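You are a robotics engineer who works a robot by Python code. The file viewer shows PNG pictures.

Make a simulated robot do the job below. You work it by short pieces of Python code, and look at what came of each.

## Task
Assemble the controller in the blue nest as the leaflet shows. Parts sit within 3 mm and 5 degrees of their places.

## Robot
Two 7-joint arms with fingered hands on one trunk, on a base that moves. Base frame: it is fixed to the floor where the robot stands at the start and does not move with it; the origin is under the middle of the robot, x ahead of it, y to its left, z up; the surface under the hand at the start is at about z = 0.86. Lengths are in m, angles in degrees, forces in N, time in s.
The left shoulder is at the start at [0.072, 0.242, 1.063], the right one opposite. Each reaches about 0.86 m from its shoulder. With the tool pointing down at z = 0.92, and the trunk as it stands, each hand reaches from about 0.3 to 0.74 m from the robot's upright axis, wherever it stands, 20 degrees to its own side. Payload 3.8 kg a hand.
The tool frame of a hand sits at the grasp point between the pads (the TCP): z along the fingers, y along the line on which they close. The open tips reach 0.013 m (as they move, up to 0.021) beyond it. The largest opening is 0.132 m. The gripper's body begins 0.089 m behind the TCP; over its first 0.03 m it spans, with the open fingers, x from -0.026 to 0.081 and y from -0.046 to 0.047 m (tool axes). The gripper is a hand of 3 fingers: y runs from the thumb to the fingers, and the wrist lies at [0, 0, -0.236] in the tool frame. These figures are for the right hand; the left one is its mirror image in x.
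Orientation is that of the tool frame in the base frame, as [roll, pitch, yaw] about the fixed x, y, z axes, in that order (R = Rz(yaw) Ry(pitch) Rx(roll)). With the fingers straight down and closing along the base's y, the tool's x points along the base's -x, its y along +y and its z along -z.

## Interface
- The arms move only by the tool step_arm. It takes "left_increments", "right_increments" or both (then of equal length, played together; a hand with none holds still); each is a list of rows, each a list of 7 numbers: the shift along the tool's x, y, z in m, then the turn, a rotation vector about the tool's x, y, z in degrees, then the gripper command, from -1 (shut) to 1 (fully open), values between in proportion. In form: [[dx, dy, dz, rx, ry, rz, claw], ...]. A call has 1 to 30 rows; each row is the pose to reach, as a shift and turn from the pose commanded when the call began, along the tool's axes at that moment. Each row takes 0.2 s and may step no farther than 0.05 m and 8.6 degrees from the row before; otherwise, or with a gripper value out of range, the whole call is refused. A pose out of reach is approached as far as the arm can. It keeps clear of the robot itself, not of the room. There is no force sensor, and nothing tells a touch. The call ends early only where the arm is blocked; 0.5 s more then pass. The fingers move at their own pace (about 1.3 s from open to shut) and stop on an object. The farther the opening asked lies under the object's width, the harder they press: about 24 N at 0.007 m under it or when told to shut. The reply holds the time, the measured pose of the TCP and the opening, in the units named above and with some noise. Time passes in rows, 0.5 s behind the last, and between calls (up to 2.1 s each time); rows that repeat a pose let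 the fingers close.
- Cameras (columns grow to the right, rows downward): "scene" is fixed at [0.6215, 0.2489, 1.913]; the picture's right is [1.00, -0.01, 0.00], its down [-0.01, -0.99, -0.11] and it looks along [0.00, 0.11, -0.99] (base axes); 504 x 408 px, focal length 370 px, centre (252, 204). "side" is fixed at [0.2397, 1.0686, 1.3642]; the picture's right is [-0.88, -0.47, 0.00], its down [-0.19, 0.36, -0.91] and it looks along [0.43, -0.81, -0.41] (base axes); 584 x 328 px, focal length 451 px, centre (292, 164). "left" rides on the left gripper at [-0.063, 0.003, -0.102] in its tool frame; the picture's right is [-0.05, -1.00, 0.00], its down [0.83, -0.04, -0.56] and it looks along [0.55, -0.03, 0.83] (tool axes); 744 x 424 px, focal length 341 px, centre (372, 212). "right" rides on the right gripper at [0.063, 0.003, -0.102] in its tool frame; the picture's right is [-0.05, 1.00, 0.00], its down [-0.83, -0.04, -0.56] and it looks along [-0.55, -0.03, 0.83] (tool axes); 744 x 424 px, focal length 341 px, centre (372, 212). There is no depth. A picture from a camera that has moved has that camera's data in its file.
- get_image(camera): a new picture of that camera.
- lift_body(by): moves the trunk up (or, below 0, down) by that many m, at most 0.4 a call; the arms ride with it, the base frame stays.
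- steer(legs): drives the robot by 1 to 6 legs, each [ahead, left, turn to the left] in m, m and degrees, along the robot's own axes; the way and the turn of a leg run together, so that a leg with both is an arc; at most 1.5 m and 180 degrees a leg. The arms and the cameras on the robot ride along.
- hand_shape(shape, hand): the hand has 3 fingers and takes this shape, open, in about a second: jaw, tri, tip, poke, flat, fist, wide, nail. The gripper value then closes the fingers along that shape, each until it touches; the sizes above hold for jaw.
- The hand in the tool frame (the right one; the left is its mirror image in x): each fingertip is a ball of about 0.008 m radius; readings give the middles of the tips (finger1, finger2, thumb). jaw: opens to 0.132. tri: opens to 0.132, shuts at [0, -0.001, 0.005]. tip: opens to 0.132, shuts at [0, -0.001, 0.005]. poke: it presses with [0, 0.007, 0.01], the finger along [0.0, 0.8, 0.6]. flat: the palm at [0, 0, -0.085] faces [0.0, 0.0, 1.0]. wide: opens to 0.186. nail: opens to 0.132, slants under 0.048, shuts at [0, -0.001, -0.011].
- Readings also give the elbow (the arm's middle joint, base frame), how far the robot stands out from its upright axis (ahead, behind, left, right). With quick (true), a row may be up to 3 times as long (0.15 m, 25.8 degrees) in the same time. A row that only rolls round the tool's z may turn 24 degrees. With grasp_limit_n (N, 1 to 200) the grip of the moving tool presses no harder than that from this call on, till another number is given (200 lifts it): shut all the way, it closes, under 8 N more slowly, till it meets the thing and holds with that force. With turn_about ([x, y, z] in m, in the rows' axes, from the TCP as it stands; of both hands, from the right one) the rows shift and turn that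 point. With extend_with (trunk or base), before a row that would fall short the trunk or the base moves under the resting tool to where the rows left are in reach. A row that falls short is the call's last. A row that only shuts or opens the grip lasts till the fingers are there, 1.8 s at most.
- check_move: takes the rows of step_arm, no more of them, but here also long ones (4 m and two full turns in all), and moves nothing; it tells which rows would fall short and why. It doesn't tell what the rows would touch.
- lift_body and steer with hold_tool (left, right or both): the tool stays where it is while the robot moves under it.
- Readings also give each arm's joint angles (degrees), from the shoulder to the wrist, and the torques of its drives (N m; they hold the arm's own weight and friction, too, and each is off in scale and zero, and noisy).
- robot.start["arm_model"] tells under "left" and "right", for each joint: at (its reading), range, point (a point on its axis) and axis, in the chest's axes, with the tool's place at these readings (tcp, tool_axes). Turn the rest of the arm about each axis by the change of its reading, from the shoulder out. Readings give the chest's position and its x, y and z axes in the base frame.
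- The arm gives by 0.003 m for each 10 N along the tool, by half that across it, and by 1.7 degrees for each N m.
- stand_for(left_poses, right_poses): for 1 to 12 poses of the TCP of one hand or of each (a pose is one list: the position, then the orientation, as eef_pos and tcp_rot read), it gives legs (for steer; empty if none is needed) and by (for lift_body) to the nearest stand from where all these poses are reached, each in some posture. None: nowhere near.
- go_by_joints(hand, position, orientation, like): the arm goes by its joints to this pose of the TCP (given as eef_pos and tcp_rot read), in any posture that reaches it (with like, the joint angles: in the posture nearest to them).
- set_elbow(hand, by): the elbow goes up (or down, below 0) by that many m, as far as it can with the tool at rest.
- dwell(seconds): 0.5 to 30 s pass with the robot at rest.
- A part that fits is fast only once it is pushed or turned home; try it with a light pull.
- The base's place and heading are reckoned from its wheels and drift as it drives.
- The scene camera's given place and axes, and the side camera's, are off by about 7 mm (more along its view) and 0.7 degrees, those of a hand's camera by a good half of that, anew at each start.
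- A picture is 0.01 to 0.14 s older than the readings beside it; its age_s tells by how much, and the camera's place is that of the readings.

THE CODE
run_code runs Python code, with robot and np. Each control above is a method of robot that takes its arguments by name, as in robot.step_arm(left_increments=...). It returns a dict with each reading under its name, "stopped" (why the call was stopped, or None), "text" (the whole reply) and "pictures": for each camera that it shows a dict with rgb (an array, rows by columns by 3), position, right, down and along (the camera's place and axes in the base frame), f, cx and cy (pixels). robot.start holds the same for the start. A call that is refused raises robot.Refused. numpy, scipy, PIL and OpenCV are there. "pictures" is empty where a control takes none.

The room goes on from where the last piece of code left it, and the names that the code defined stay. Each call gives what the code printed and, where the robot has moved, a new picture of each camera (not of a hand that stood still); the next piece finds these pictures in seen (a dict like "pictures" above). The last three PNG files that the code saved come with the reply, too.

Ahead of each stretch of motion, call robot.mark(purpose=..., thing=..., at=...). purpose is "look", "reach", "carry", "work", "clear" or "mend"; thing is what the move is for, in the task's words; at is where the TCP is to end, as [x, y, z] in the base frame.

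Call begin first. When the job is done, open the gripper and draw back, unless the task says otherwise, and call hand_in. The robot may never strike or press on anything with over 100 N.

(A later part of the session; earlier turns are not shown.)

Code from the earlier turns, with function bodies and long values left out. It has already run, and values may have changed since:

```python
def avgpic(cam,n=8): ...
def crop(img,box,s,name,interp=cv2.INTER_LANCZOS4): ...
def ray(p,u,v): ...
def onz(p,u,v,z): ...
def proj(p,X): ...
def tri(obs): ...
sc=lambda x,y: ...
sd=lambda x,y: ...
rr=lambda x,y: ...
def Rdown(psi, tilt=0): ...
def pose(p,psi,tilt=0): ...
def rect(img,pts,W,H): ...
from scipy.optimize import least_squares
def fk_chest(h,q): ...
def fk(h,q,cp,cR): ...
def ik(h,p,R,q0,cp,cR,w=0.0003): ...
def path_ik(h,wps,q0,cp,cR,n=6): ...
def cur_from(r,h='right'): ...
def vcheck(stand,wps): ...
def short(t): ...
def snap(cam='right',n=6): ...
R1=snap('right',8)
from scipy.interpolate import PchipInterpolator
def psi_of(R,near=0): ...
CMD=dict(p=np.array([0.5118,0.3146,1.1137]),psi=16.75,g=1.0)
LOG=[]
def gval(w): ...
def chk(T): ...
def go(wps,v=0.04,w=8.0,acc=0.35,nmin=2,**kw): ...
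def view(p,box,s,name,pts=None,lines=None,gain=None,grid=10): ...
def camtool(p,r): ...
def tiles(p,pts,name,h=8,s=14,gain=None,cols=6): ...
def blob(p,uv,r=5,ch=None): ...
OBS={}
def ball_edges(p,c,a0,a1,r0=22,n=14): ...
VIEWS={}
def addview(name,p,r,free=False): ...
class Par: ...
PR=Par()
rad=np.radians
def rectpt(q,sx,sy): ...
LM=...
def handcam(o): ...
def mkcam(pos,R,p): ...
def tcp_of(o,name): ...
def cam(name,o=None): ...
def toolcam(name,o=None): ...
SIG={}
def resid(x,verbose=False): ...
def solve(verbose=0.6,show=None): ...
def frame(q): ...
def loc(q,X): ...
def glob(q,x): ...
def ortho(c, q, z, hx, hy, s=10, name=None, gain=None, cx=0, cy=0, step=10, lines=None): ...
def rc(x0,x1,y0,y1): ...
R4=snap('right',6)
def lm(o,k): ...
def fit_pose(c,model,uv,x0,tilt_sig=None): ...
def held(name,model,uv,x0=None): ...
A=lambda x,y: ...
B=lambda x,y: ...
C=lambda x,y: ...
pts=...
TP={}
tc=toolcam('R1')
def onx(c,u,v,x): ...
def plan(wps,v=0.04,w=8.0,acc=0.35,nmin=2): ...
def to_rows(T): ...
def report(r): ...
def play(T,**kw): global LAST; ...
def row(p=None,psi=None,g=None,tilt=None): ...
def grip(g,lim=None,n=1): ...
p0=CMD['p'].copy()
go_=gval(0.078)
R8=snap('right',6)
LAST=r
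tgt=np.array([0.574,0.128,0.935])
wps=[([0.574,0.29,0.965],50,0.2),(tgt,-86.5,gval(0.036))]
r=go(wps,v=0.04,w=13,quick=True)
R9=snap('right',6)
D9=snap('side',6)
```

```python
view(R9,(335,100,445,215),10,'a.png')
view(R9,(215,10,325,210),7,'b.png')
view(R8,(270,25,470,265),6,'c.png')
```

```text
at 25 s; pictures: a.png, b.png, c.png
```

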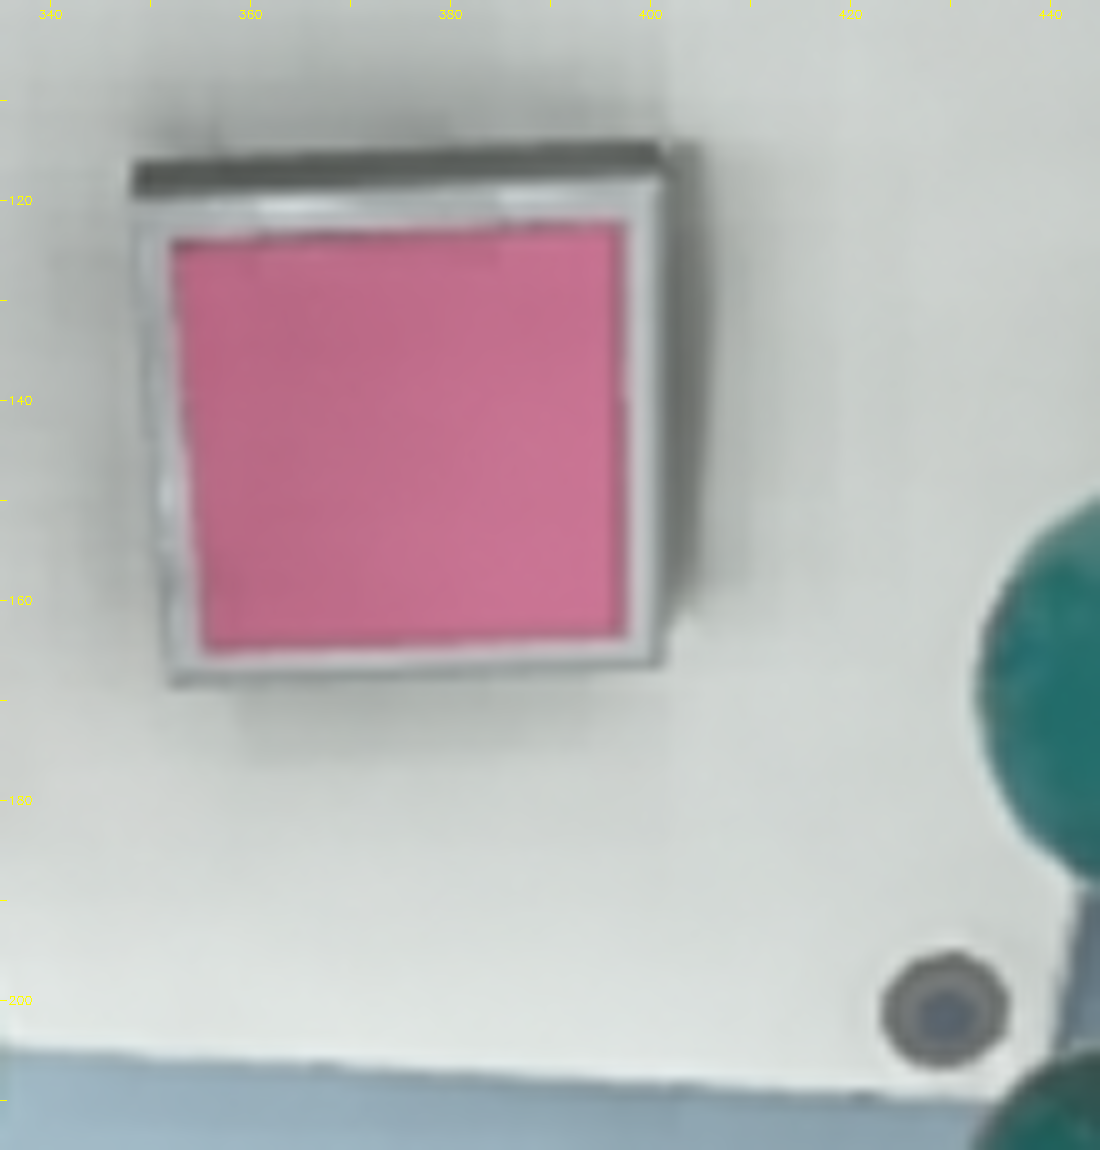

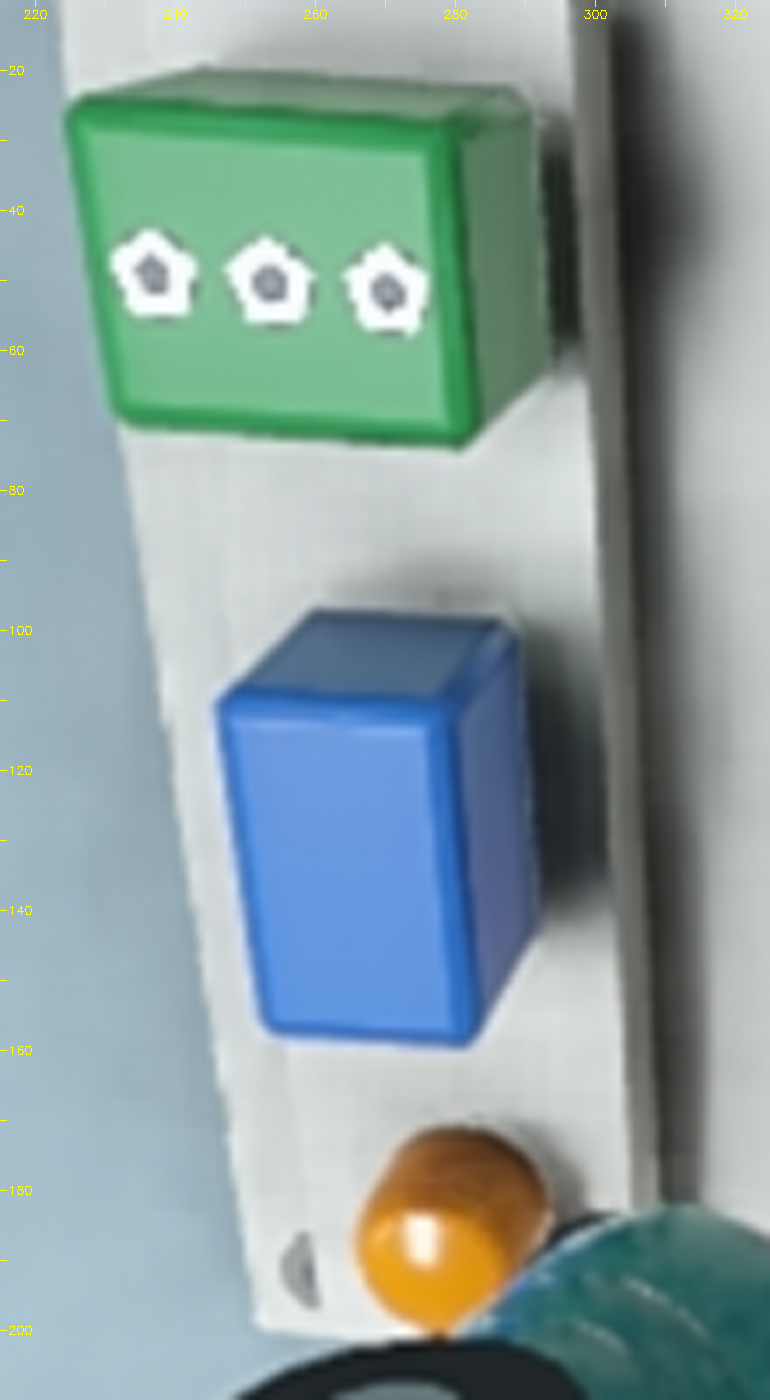

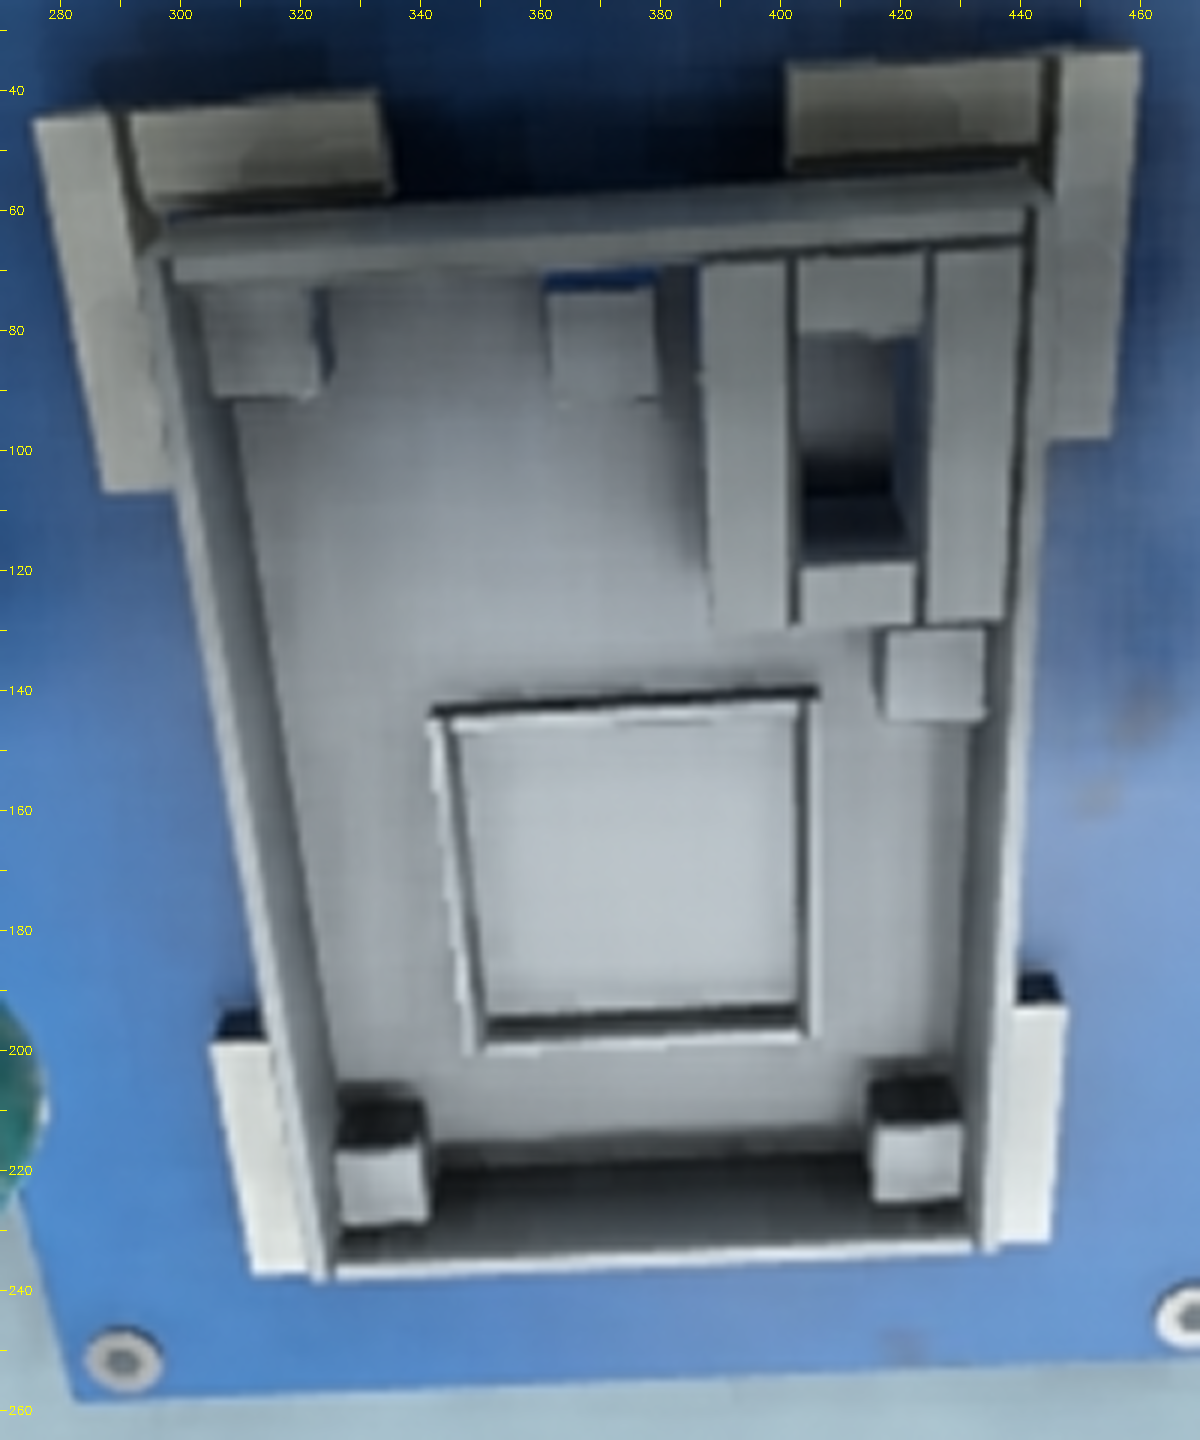

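```python
PR.add('pink',[0.5718,0.1278,0.8757,rad(3.5),0.0113,0.0113])
LM.update(pNR=('pink',-1,-1),pNL=('pink',-1,1),pFL=('pink',1,1),pFR=('pink',1,-1))
PR.add('H',[0.5741,0.4258,0.8859,-0.055,0.0421,0.030],[1,1,1,1,0.0002,0.0002])
LM.update(HNR=('H',-1,-1),HNL=('H',-1,1),HFL=('H',1,1),HFR=('H',1,-1))
for k in ('g_s1','g_s2','g_s3'): PR.add(k,TP[k])
for k,kk in dict(pinkNR='pNR',pinkNL='pNL',pinkFL='pFL',pinkFR='pFR',g_s1='g_s1',g_s2='g_s2',g_s3='g_s3').items():
    OBS['R1'][kk]=pts[k][0][1:]; OBS['R0'][kk]=pts[k][1][1:]
    if kk[0]=='p': SIG[('R1',kk)]=SIG[('R0',kk)]=0.5
OBS['R9']={'t3':(429.6,201.4),'pNL':(351.7,124.3),'pFL':(397.8,122.2),'pFR':(397.9,163.7),'pNR':(355.0,165.6),'g_s1':(236.8,49.2),'g_s2':(253.6,50.4),'g_s3':(270.4,51.6)}
OBS['R8']={'n1':(290.5,252),'n4':(469.0,244.7),'g2':(275.2,45),'g3':(460.2,33.1),'g1':(311.9,237.6),'g4':(445.1,232),'HNL':(321.9,238.8),'HNR':(436.3,233.7),'HFL':(293.1,67.3),'HFR':(445.3,58.8)}
SIG[('R8','HFL')]=SIG[('R8','HFR')]=0.6
solve(show=['X','nest','tray','pink','H','dR8','dR9','g_s2'])
c8=cam('R8');c9=cam('R9');qH=PR.v['H'];qp=PR.v['pink']
print('tcp9',tcp_of(PR.v,'R9')[0],CMD)
ortho(c8,qH,qH[2]-0.0098,25,25,20,'a.png',cx=-10,step=5,lines=[rc(-23.2,2.8,-13,13)])
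ortho(c9,qp,qp[2]-0.001,20,20,20,'b.png',step=5,lines=[rc(-13,13,-13,13)])
for dz in (0.006,0.007,0.008): print(dz,proj(c9,glob(qp,[-0.013,0.013,-dz])),proj(c9,glob(qp,[0.013,0.013,-dz])))
for dz in (0.0005,0.001,0.0015,0.002): print(dz,proj(c9,glob(qp,[-0.013,0.013,-dz])),proj(c9,glob(qp,[0.013,-0.013,-dz])))
```

```text
R1 g4 [0.65 0.83]
R1 pFL [-0.28 -0.65]
S0 hA [0.44 0.64]
R5 n2 [-0.3  -0.93]
R8 HFL [-0.66  0.58]
R8 HFR [ 0.97 -0.24]
ball R2 0 [-0.91 -0.5  -0.09] 0.1
ball R2 1 [-0.1  -0.61  0.19] 0.12
ball R2 2 [0.28 0.96 0.44] 0.32
ball R1 0 [-0.26 -0.16  0.01] 0.09
ball R1 1 [ 0.37  0.53 -0.08] 0.13
ball R1 2 [0.19 0.16 0.01] 0.3
ball R3 0 [-0.7   0.61 -0.39] 0.14
cost 131.12493530842477 266
X [ 2.94 -3.07 -1.94  5.61 -3.97 -0.37] +- [0.31 0.29 0.45 1.32 1.4  1.54]
nest [574.39 426.38 870.88 -56.06  63.23  53.16] +- [0.3  0.29 0.58 1.78 0.15 0.13]
tray [560.56 186.52 868.81 -56.72  48.01  93.02] +- [0.34 0.34 0.75 1.98 0.16 0.2 ]
pink [571.72 128.15 875.95  54.33  11.14  11.  ] +- [0.37 0.42 0.79 5.08 0.08 0.08]
H [574.18 425.92 886.13 -54.91  42.18  29.88] +- [0.45 0.31 0.84 3.01 0.18 0.14]
g_s2 [526.72 174.3  901.31] +- [0.35 0.37 0.73]
dR8 [ 0.29 -0.69  0.25 -0.46  0.06 -0.25] +- [0.23 0.25 0.25 1.54 1.54 1.11]
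dR9 [-0.19 -0.3  -0.15  0.02  0.49 -0.24] +- [0.33 0.33 0.34 1.69 1.73 1.55]
tcp9 [0.5743 0.1275 0.9329] {'p': array([0.574, 0.128, 0.935]), 'psi': -86.50000000000001, 'g': -0.4545454545454545, 'tilt': 0.0}
0.006 [348.2128 116.3445] [400.8712 113.9674]
0.007 [348.3401 115.7111] [400.7384 113.3428]
0.008 [348.4662 115.0838] [400.6069 112.7244]
0.0005 [347.4892 119.9437] [401.5996 166.8129]
0.001 [347.5566 119.6082] [401.5349 166.3927]
0.0015 [347.6237 119.2744] [401.4706 165.9746]
0.002 [347.6905 118.9423] [401.4065 165.5584]
at 25 s; pictures: a.png, b.png
```

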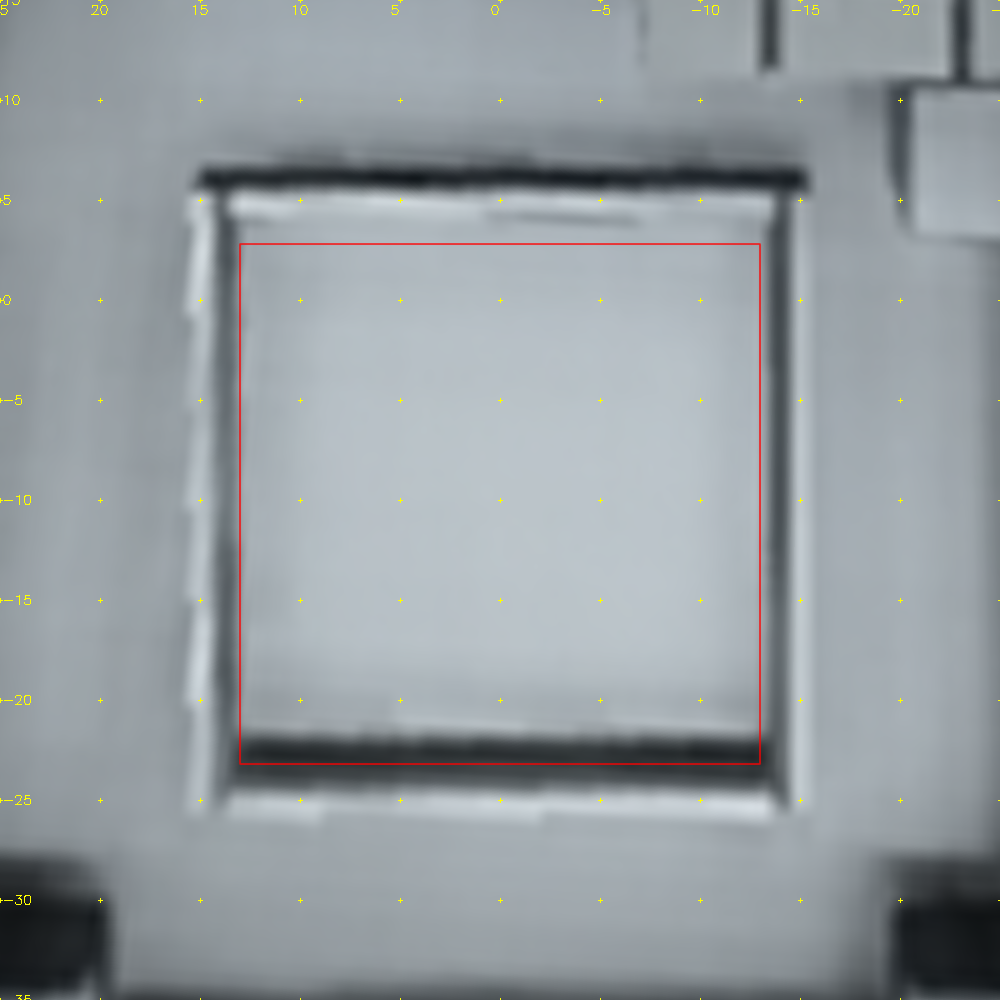

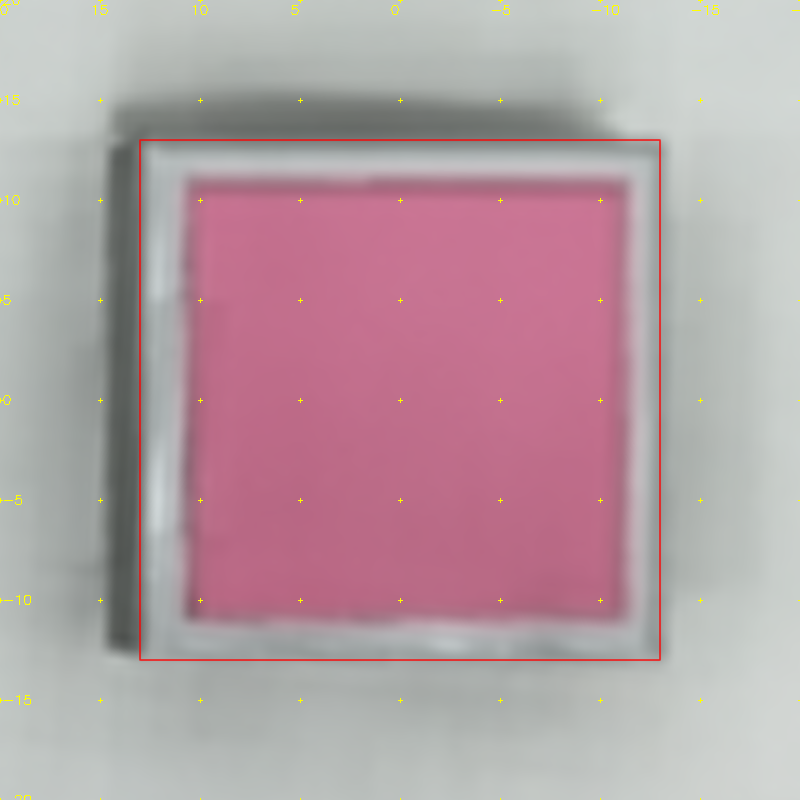

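```python
qp=PR.v['pink']; ps=float(np.degrees(qp[3]))
tgt=np.array([qp[0],qp[1],0.8875])
robot.mark(purpose="reach",thing="pink thermal pad",at=[float(qp[0]),float(qp[1]),0.882])
r=go([([qp[0]+0.001,qp[1],0.912],ps-12,None),(tgt,ps,None)],v=0.012,w=8.4,acc=0.4)
R10=snap('right',6); addview('R10',R10,LAST); c10=cam('R10')
view(R10,(270,120,500,270),6,'a.png',pts=[proj(c10,lm(PR.v,k)) for k in ('pNR','pNL','pFL','pFR','t3')])
```

```text
13 rows
t 27.7 stopped None pos [0.5714 0.1299 0.8877] err mm [-0.3  1.8  0.2] psi 3.11 tilt 0.0 rot err [-0.01  0.2   0.09] gap 0.0354
   q [120.9, 82.5, -84.7, 134.8, 102.0, -80.5, 1.0] tau [9.83, 1.13, 4.49, -1.37, -0.03, 0.16, 0.06] tips [[0.0121, 0.0253, 0.0061], [-0.0116, 0.0263, 0.0056], [0.0, -0.027, 0.0039]]
R10 cam-vs-tcp mm [-0.13 -0.26  0.92] [ 0.06 -0.03  0.02]
at 28 s; pictures: scene, right, side, a.png
```

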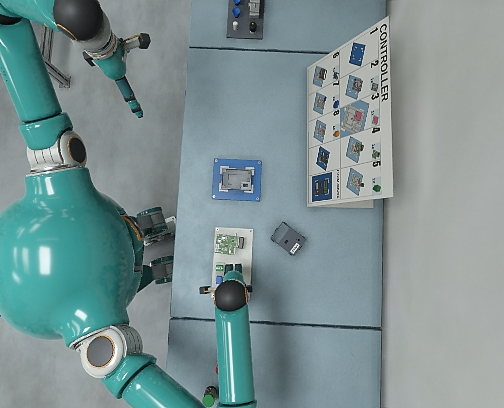

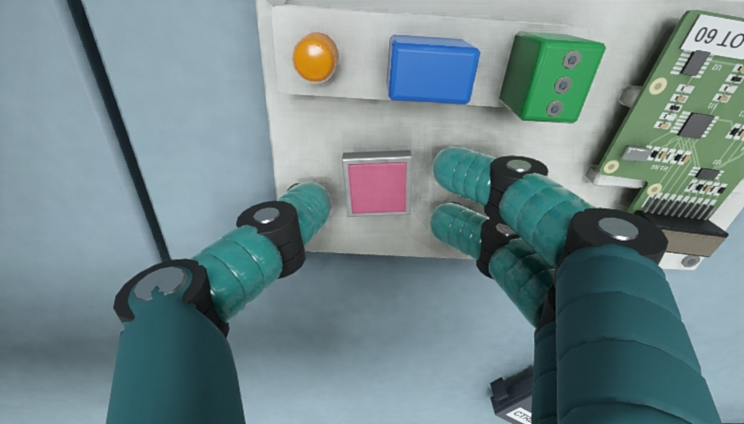

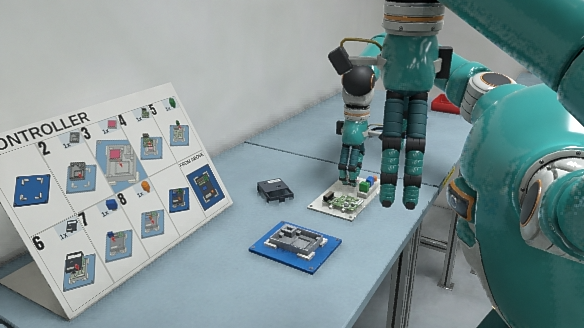

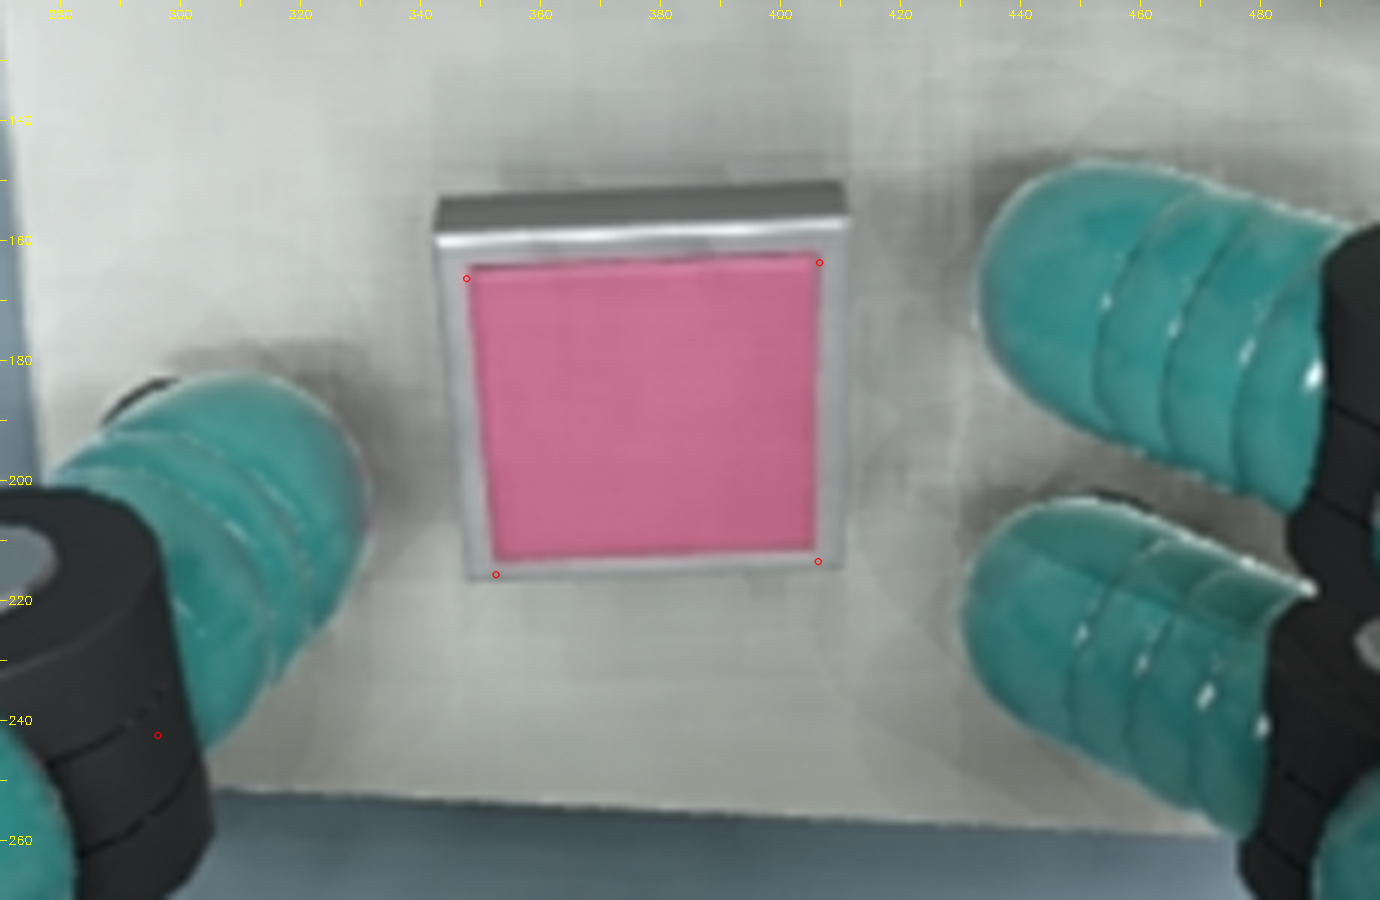

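```python
OBS['R10']={'pNR':(347.8,164.3),'pNL':(406.6,162.2),'pFL':(406.2,211.7),'pFR':(352.4,213.9),'t2':(691.3,261.3),'g_s1':(572.7,60.2),'g_s2':(563.8,85.8),'g_s3':(555.5,109),'bh1':(658,86),'bh2':(611,167),'bh3':(655.3,191)}
OBS['R1'].update(bh1=(269.4,67.3),bh2=(263,96.3),bh3=(282.6,110.4))
for k in ('bh1','bh2','bh3'): PR.add(k,tri([(cam('R1'),*OBS['R1'][k]),(c10,*OBS['R10'][k])])[0])
tiles(R10,OBS['R10'],'a.png',h=12,s=10,cols=4)
def solve2(show,verbose=0.8):
    import io,contextlib
    b=io.StringIO()
    with contextlib.redirect_stdout(b): solve(verbose,show)
    print('\n'.join(l for l in b.getvalue().split('\n') if not l.startswith('ball')))
solve2(['X','tray','pink','dR10','bh1','bh2','bh3','g_s2'])
P,Rr=tcp_of(PR.v,'R10'); print(P,CMD)
print('pad in tool',Rr.inv().apply(PR.v['pink'][:3]-P)*1000, psi_of(Rr)-np.degrees(PR.v['pink'][3]))
def ballfit(name,c,a0,a1,x,r0=22):
    p=VIEWS[name]['p']; e=np.array(ball_edges(p,c,a0,a1,r0)); xp,xR=handcam(PR.v)
    d=np.c_[(e[:,0]-372)/341.3,(e[:,1]-212)/341.3,np.ones(len(e))]@xR.as_matrix().T; d/=np.linalg.norm(d,axis=1)[:,None]
    s=least_squares(lambda y:(np.linalg.norm(np.cross(d,np.r_[x,y]-xp),axis=1)-PR.v['rb'][0])*1000,[(c[0]-380)*0.00035,0.005],loss='soft_l1',f_scale=0.2,x_scale=1e-3)
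    return s.x*1000,s.fun.std()
print(ballfit('R10',(456,169),130,280,0.012),ballfit('R10',(451,223),135,265,-0.012),ballfit('R10',(309,204),-110,20,0.0))
view(R10,(570,0,744,290),5,'b.png')
```

```text
R1 g4 [0.65 0.83]
R5 n2 [-0.3  -0.93]
R8 HFR [ 0.96 -0.24]
cost 141.16706970481985 285
X [ 2.85 -3.11 -1.87  5.62 -4.19 -0.16] +- [0.28 0.27 0.44 1.28 1.31 1.43]
tray [560.27 186.58 868.92 -56.83  47.97  93.04] +- [0.3  0.26 0.61 1.71 0.14 0.18]
pink [571.44 128.   875.63  51.51  11.11  10.99] +- [0.33 0.29 0.64 3.52 0.06 0.06]
g_s2 [526.49 174.36 901.46] +- [0.29 0.27 0.59]
bh1 [531.67 216.7  878.45] +- [0.29 0.32 0.64]
bh2 [560.05 212.6  878.58] +- [0.31 0.31 0.65]
bh3 [569.52 232.56 879.29] +- [0.33 0.33 0.65]
dR10 [ 0.46 -0.05 -0.22 -0.41 -0.24  0.51] +- [0.33 0.31 0.28 1.51 1.63 1.42]

[0.5718 0.1297 0.8879] {'p': array([0.5717, 0.1281, 0.8875]), 'psi': 3.112737332468306, 'g': -0.4545454545454545, 'tilt': 0.0}
pad in tool [ 0.4089 -1.6986 12.308 ] 0.2867320170600163
(array([25.649 ,  3.1492]), np.float64(0.5015199277787957)) (array([25.7916,  4.6042]), np.float64(0.6330240235769831)) (array([-27.3131,   3.9972]), np.float64(0.5675414609957372))
at 28 s; pictures: a.png, b.png
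```

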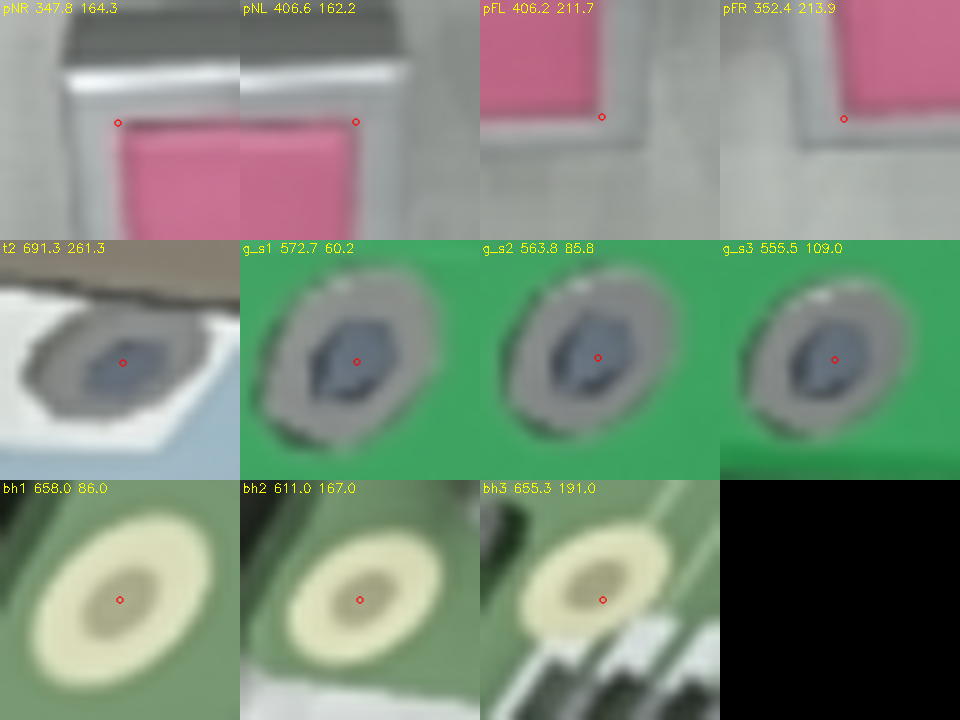

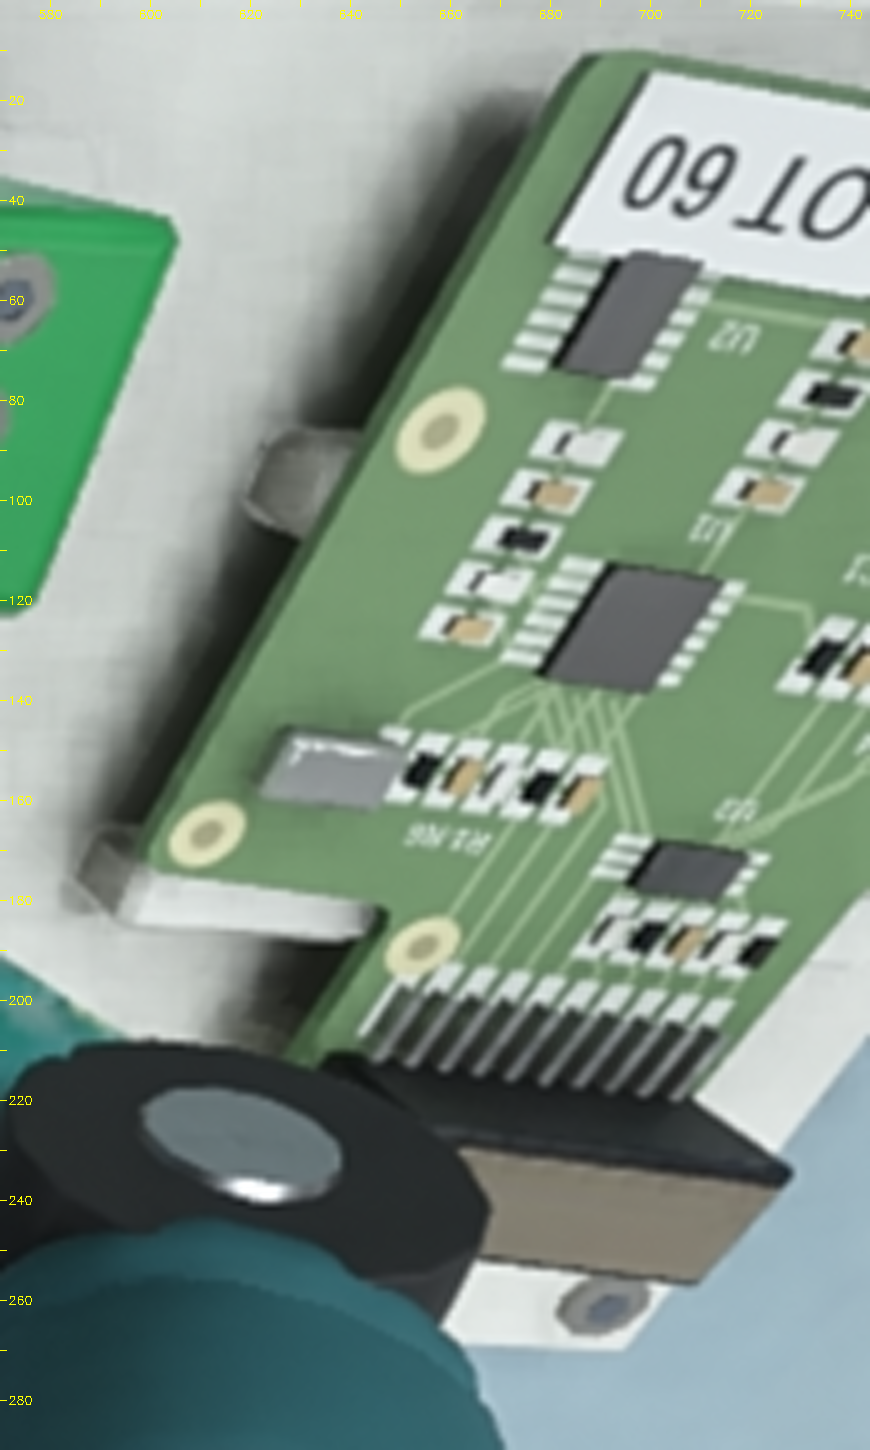

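```python
OBS['R10']['bh3']=(654.6,189.5)
p1=CMD['p']+[-0.0003,-0.0009,-0.0062]
r=play(np.array([row(CMD['p']*0.4+p1*0.6),row(p1),row(p1,g=-1)]),grasp_limit_n=6)
R11=snap('right',6); addview('R11',R11,LAST); c11=cam('R11')
view(R11,(270,120,500,270),6,'a.png',pts=[proj(c11,lm(PR.v,k)) for k in ('pNR','pNL','pFL','pFR','t3')])
```

```text
t 29.4 stopped None pos [0.5724 0.1285 0.8817] err mm [1.  1.3 0.4] psi 3.11 tilt 0.0 rot err [-0.11  0.09 -0.11] gap 0.0211
   q [121.3, 82.5, -86.6, 135.1, 101.0, -79.2, 1.2] tau [9.82, 1.24, 4.48, -0.74, 0.06, 0.07, 0.04] tips [[0.0121, 0.0176, 0.0059], [-0.0121, 0.0186, 0.0047], [0.0002, -0.0192, 0.0043]]
R11 cam-vs-tcp mm [-2.08  1.32  0.38] [0.08 0.1  0.03]
at 29 s; pictures: scene, right, side, a.png
```

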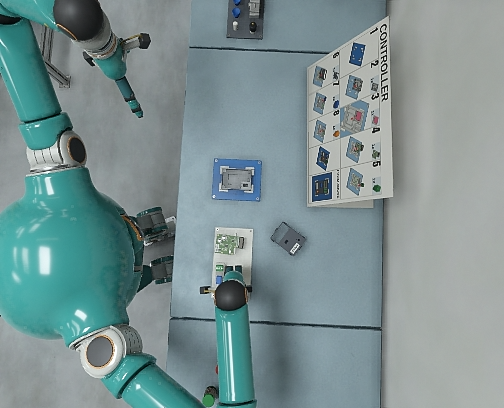

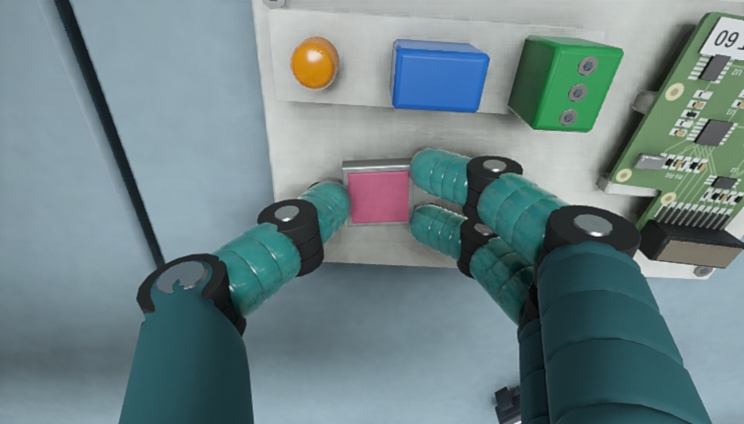

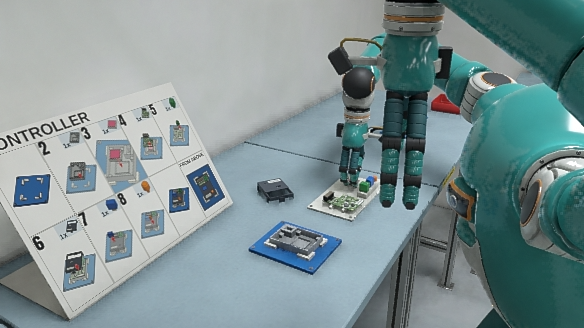

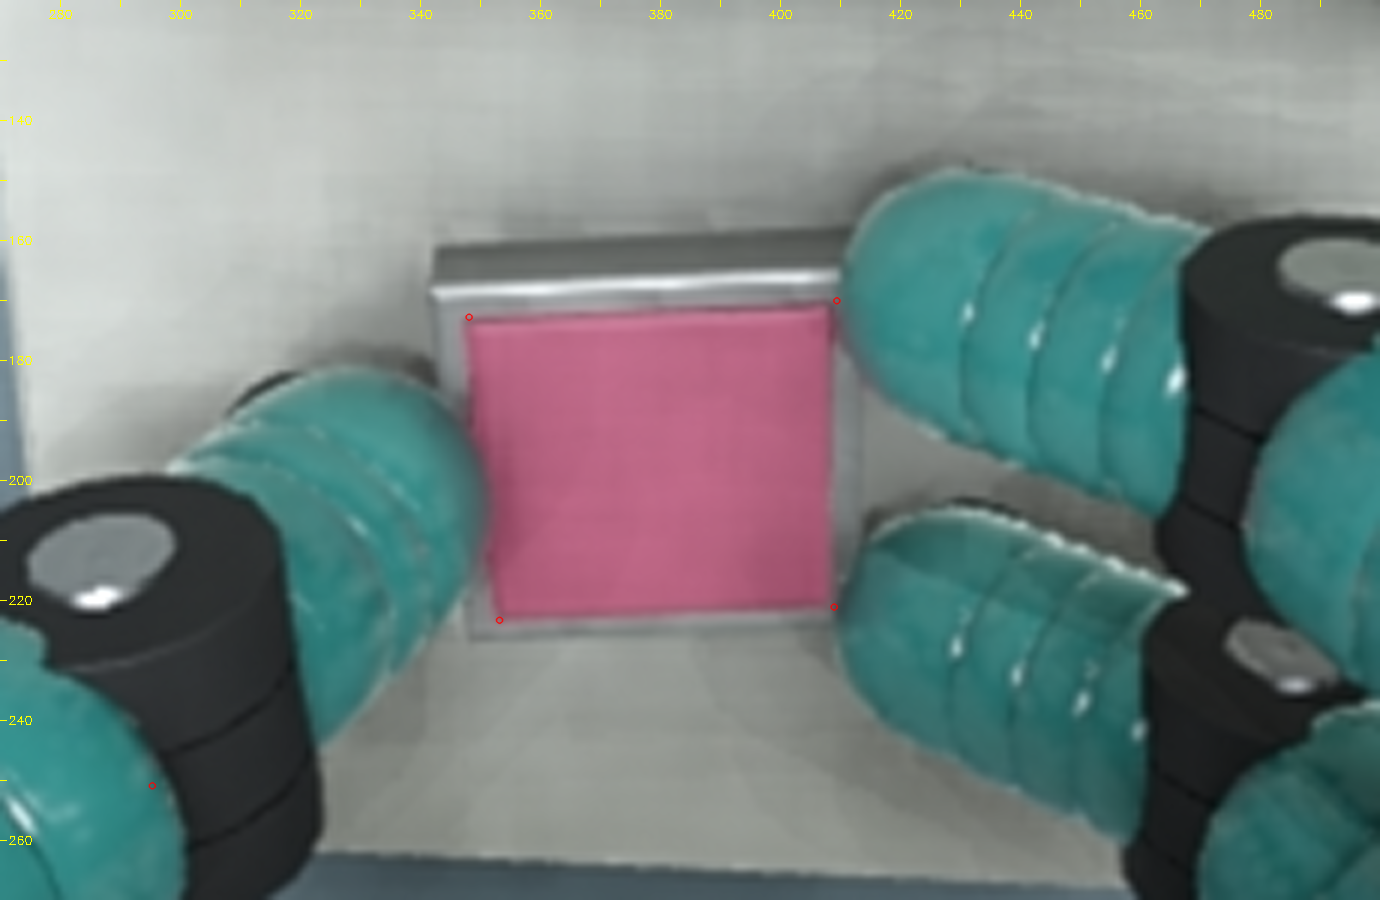

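```python
qH=PR.v['H']; rec=glob(qH,[-0.0101,0,0])
robot.mark(purpose="carry",thing="pink thermal pad",at=[float(rec[0]),float(rec[1]),0.895])
p0=CMD['p'].copy()
r=play(np.array([row(p0+[0,0,dz]) for dz in (0.005,0.013,0.021,0.029)]))
R12=snap('right',6); addview('R12',R12,LAST)
P11=[(347.7,173.3),(408.8,170.7),(408.6,220.9),(352.6,223.2)]
view(R12,(270,120,500,270),6,'a.png',pts=P11)
```

```text
t 30.7 stopped None pos [0.5702 0.1266 0.9104] err mm [-1.2 -0.6  0.1] psi 3.11 tilt 0.0 rot err [-0.01  0.1  -0.11] gap 0.0008
   q [124.1, 83.5, -83.9, 134.4, 105.7, -82.4, 0.2] tau [10.0, 0.72, 4.78, -1.69, 0.04, 0.08, 0.03] tips [[0.0116, 0.0076, 0.0041], [-0.0116, 0.0081, 0.0045], [0.0008, -0.0093, 0.004]]
R12 cam-vs-tcp mm [-0.19  1.85  0.14] [-0.07  0.05  0.07]
at 31 s; pictures: scene, right, side, a.png
```

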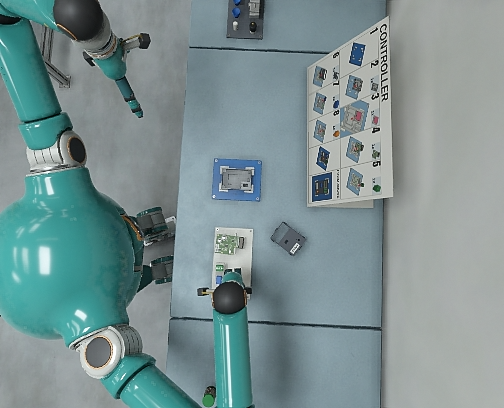

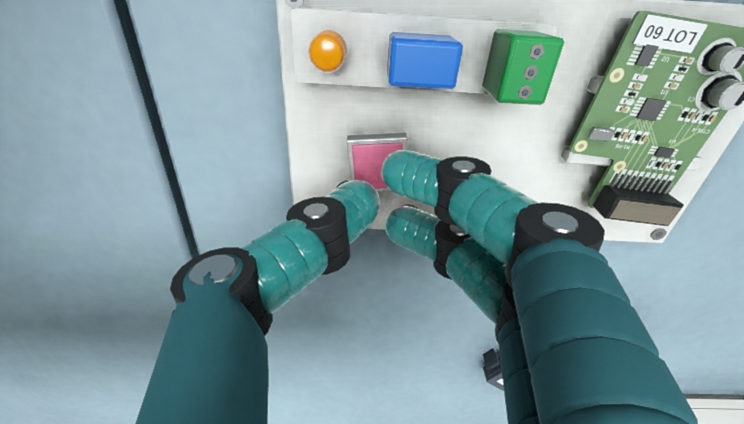

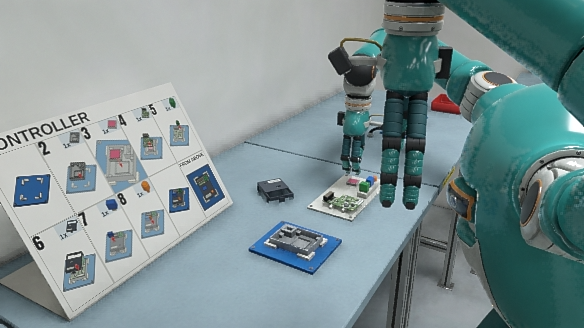

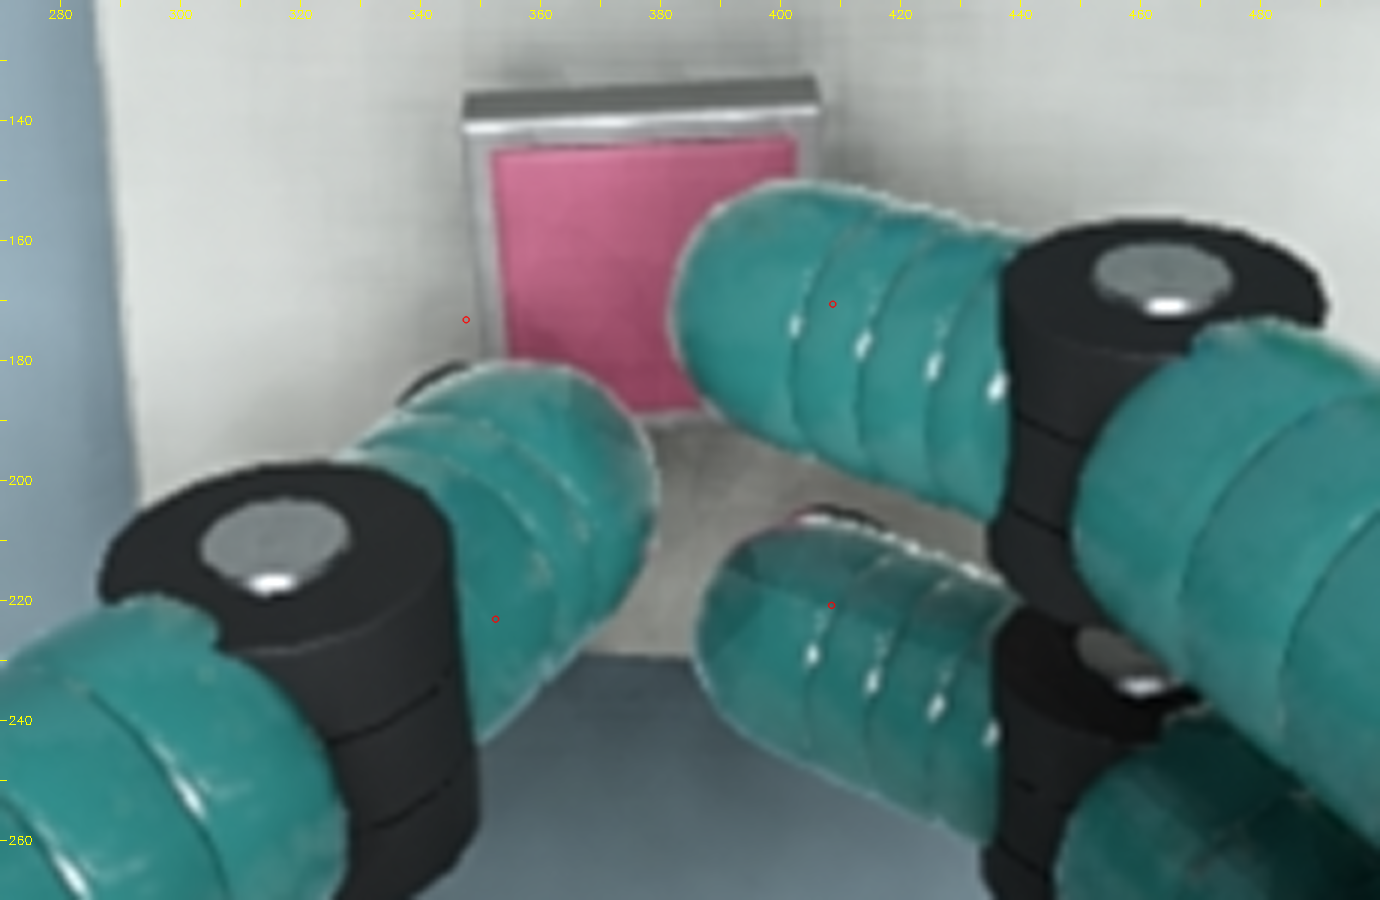

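```python
qp=PR.v['pink']
robot.mark(purpose="mend",thing="pink thermal pad",at=[float(qp[0]),float(qp[1]),0.875])
r=robot.hand_shape(shape="nail",hand="right"); LAST=r; CMD['g']=1.0; report(r)
R13=snap('right',6); addview('R13',R13,LAST)
p0=CMD['p'].copy()
r=play(np.array([row(p0+[0,0,-0.003],g=0.2),row(p0+[0,0,-0.008],g=gval(0.036)),row(p0+[0,0,-0.012],g=gval(0.036)),row(p0+[0,0,-0.015],g=gval(0.036)),row(p0+[0,0,-0.017],g=gval(0.036))]),grasp_limit_n=200)
R14=snap('right',6); addview('R14',R14,LAST); c14=cam('R14')
view(R14,(200,100,600,330),4,'a.png',pts=[proj(c14,lm(PR.v,k)) for k in ('pNR','pNL','pFL','pFR','t3')])
D14=snap('side',6); view(D14,(310,130,390,210),13,'b.png')
```

```text
t 31.6 stopped None pos [0.5702 0.1265 0.9102] err mm [-1.2 -0.7 -0.1] psi 3.11 tilt 0.0 rot err [-0.11  0.09 -0.11] gap 0.1248
   q [124.1, 83.5, -84.0, 134.3, 105.7, -82.4, 0.2] tau [9.94, 0.87, 4.66, -1.44, 0.06, 0.13, 0.04] tips [[0.0121, 0.0688, 0.0081], [-0.012, 0.0704, 0.0059], [-0.0001, -0.0703, 0.0057]]
R13 cam-vs-tcp mm [-0.15  1.92  0.1 ] [0.01 0.08 0.07]
t 33.2 stopped None pos [0.5706 0.1277 0.893 ] err mm [-0.8  0.5 -0.3] psi 3.11 tilt 0.0 rot err [-0.11  0.09 -0.11] gap 0.0514
   q [121.9, 83.0, -84.9, 134.8, 103.0, -80.8, 0.7] tau [10.16, 1.81, 4.61, -1.06, 0.09, 0.12, 0.01] tips [[0.0124, 0.0281, -0.0107], [-0.0122, 0.028, -0.0117], [-0.0003, -0.0392, -0.0016]]
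R14 cam-vs-tcp mm [-0.31  1.52  0.93] [0.02 0.06 0.03]
at 34 s; pictures: scene, right, side, a.png, b.png
```

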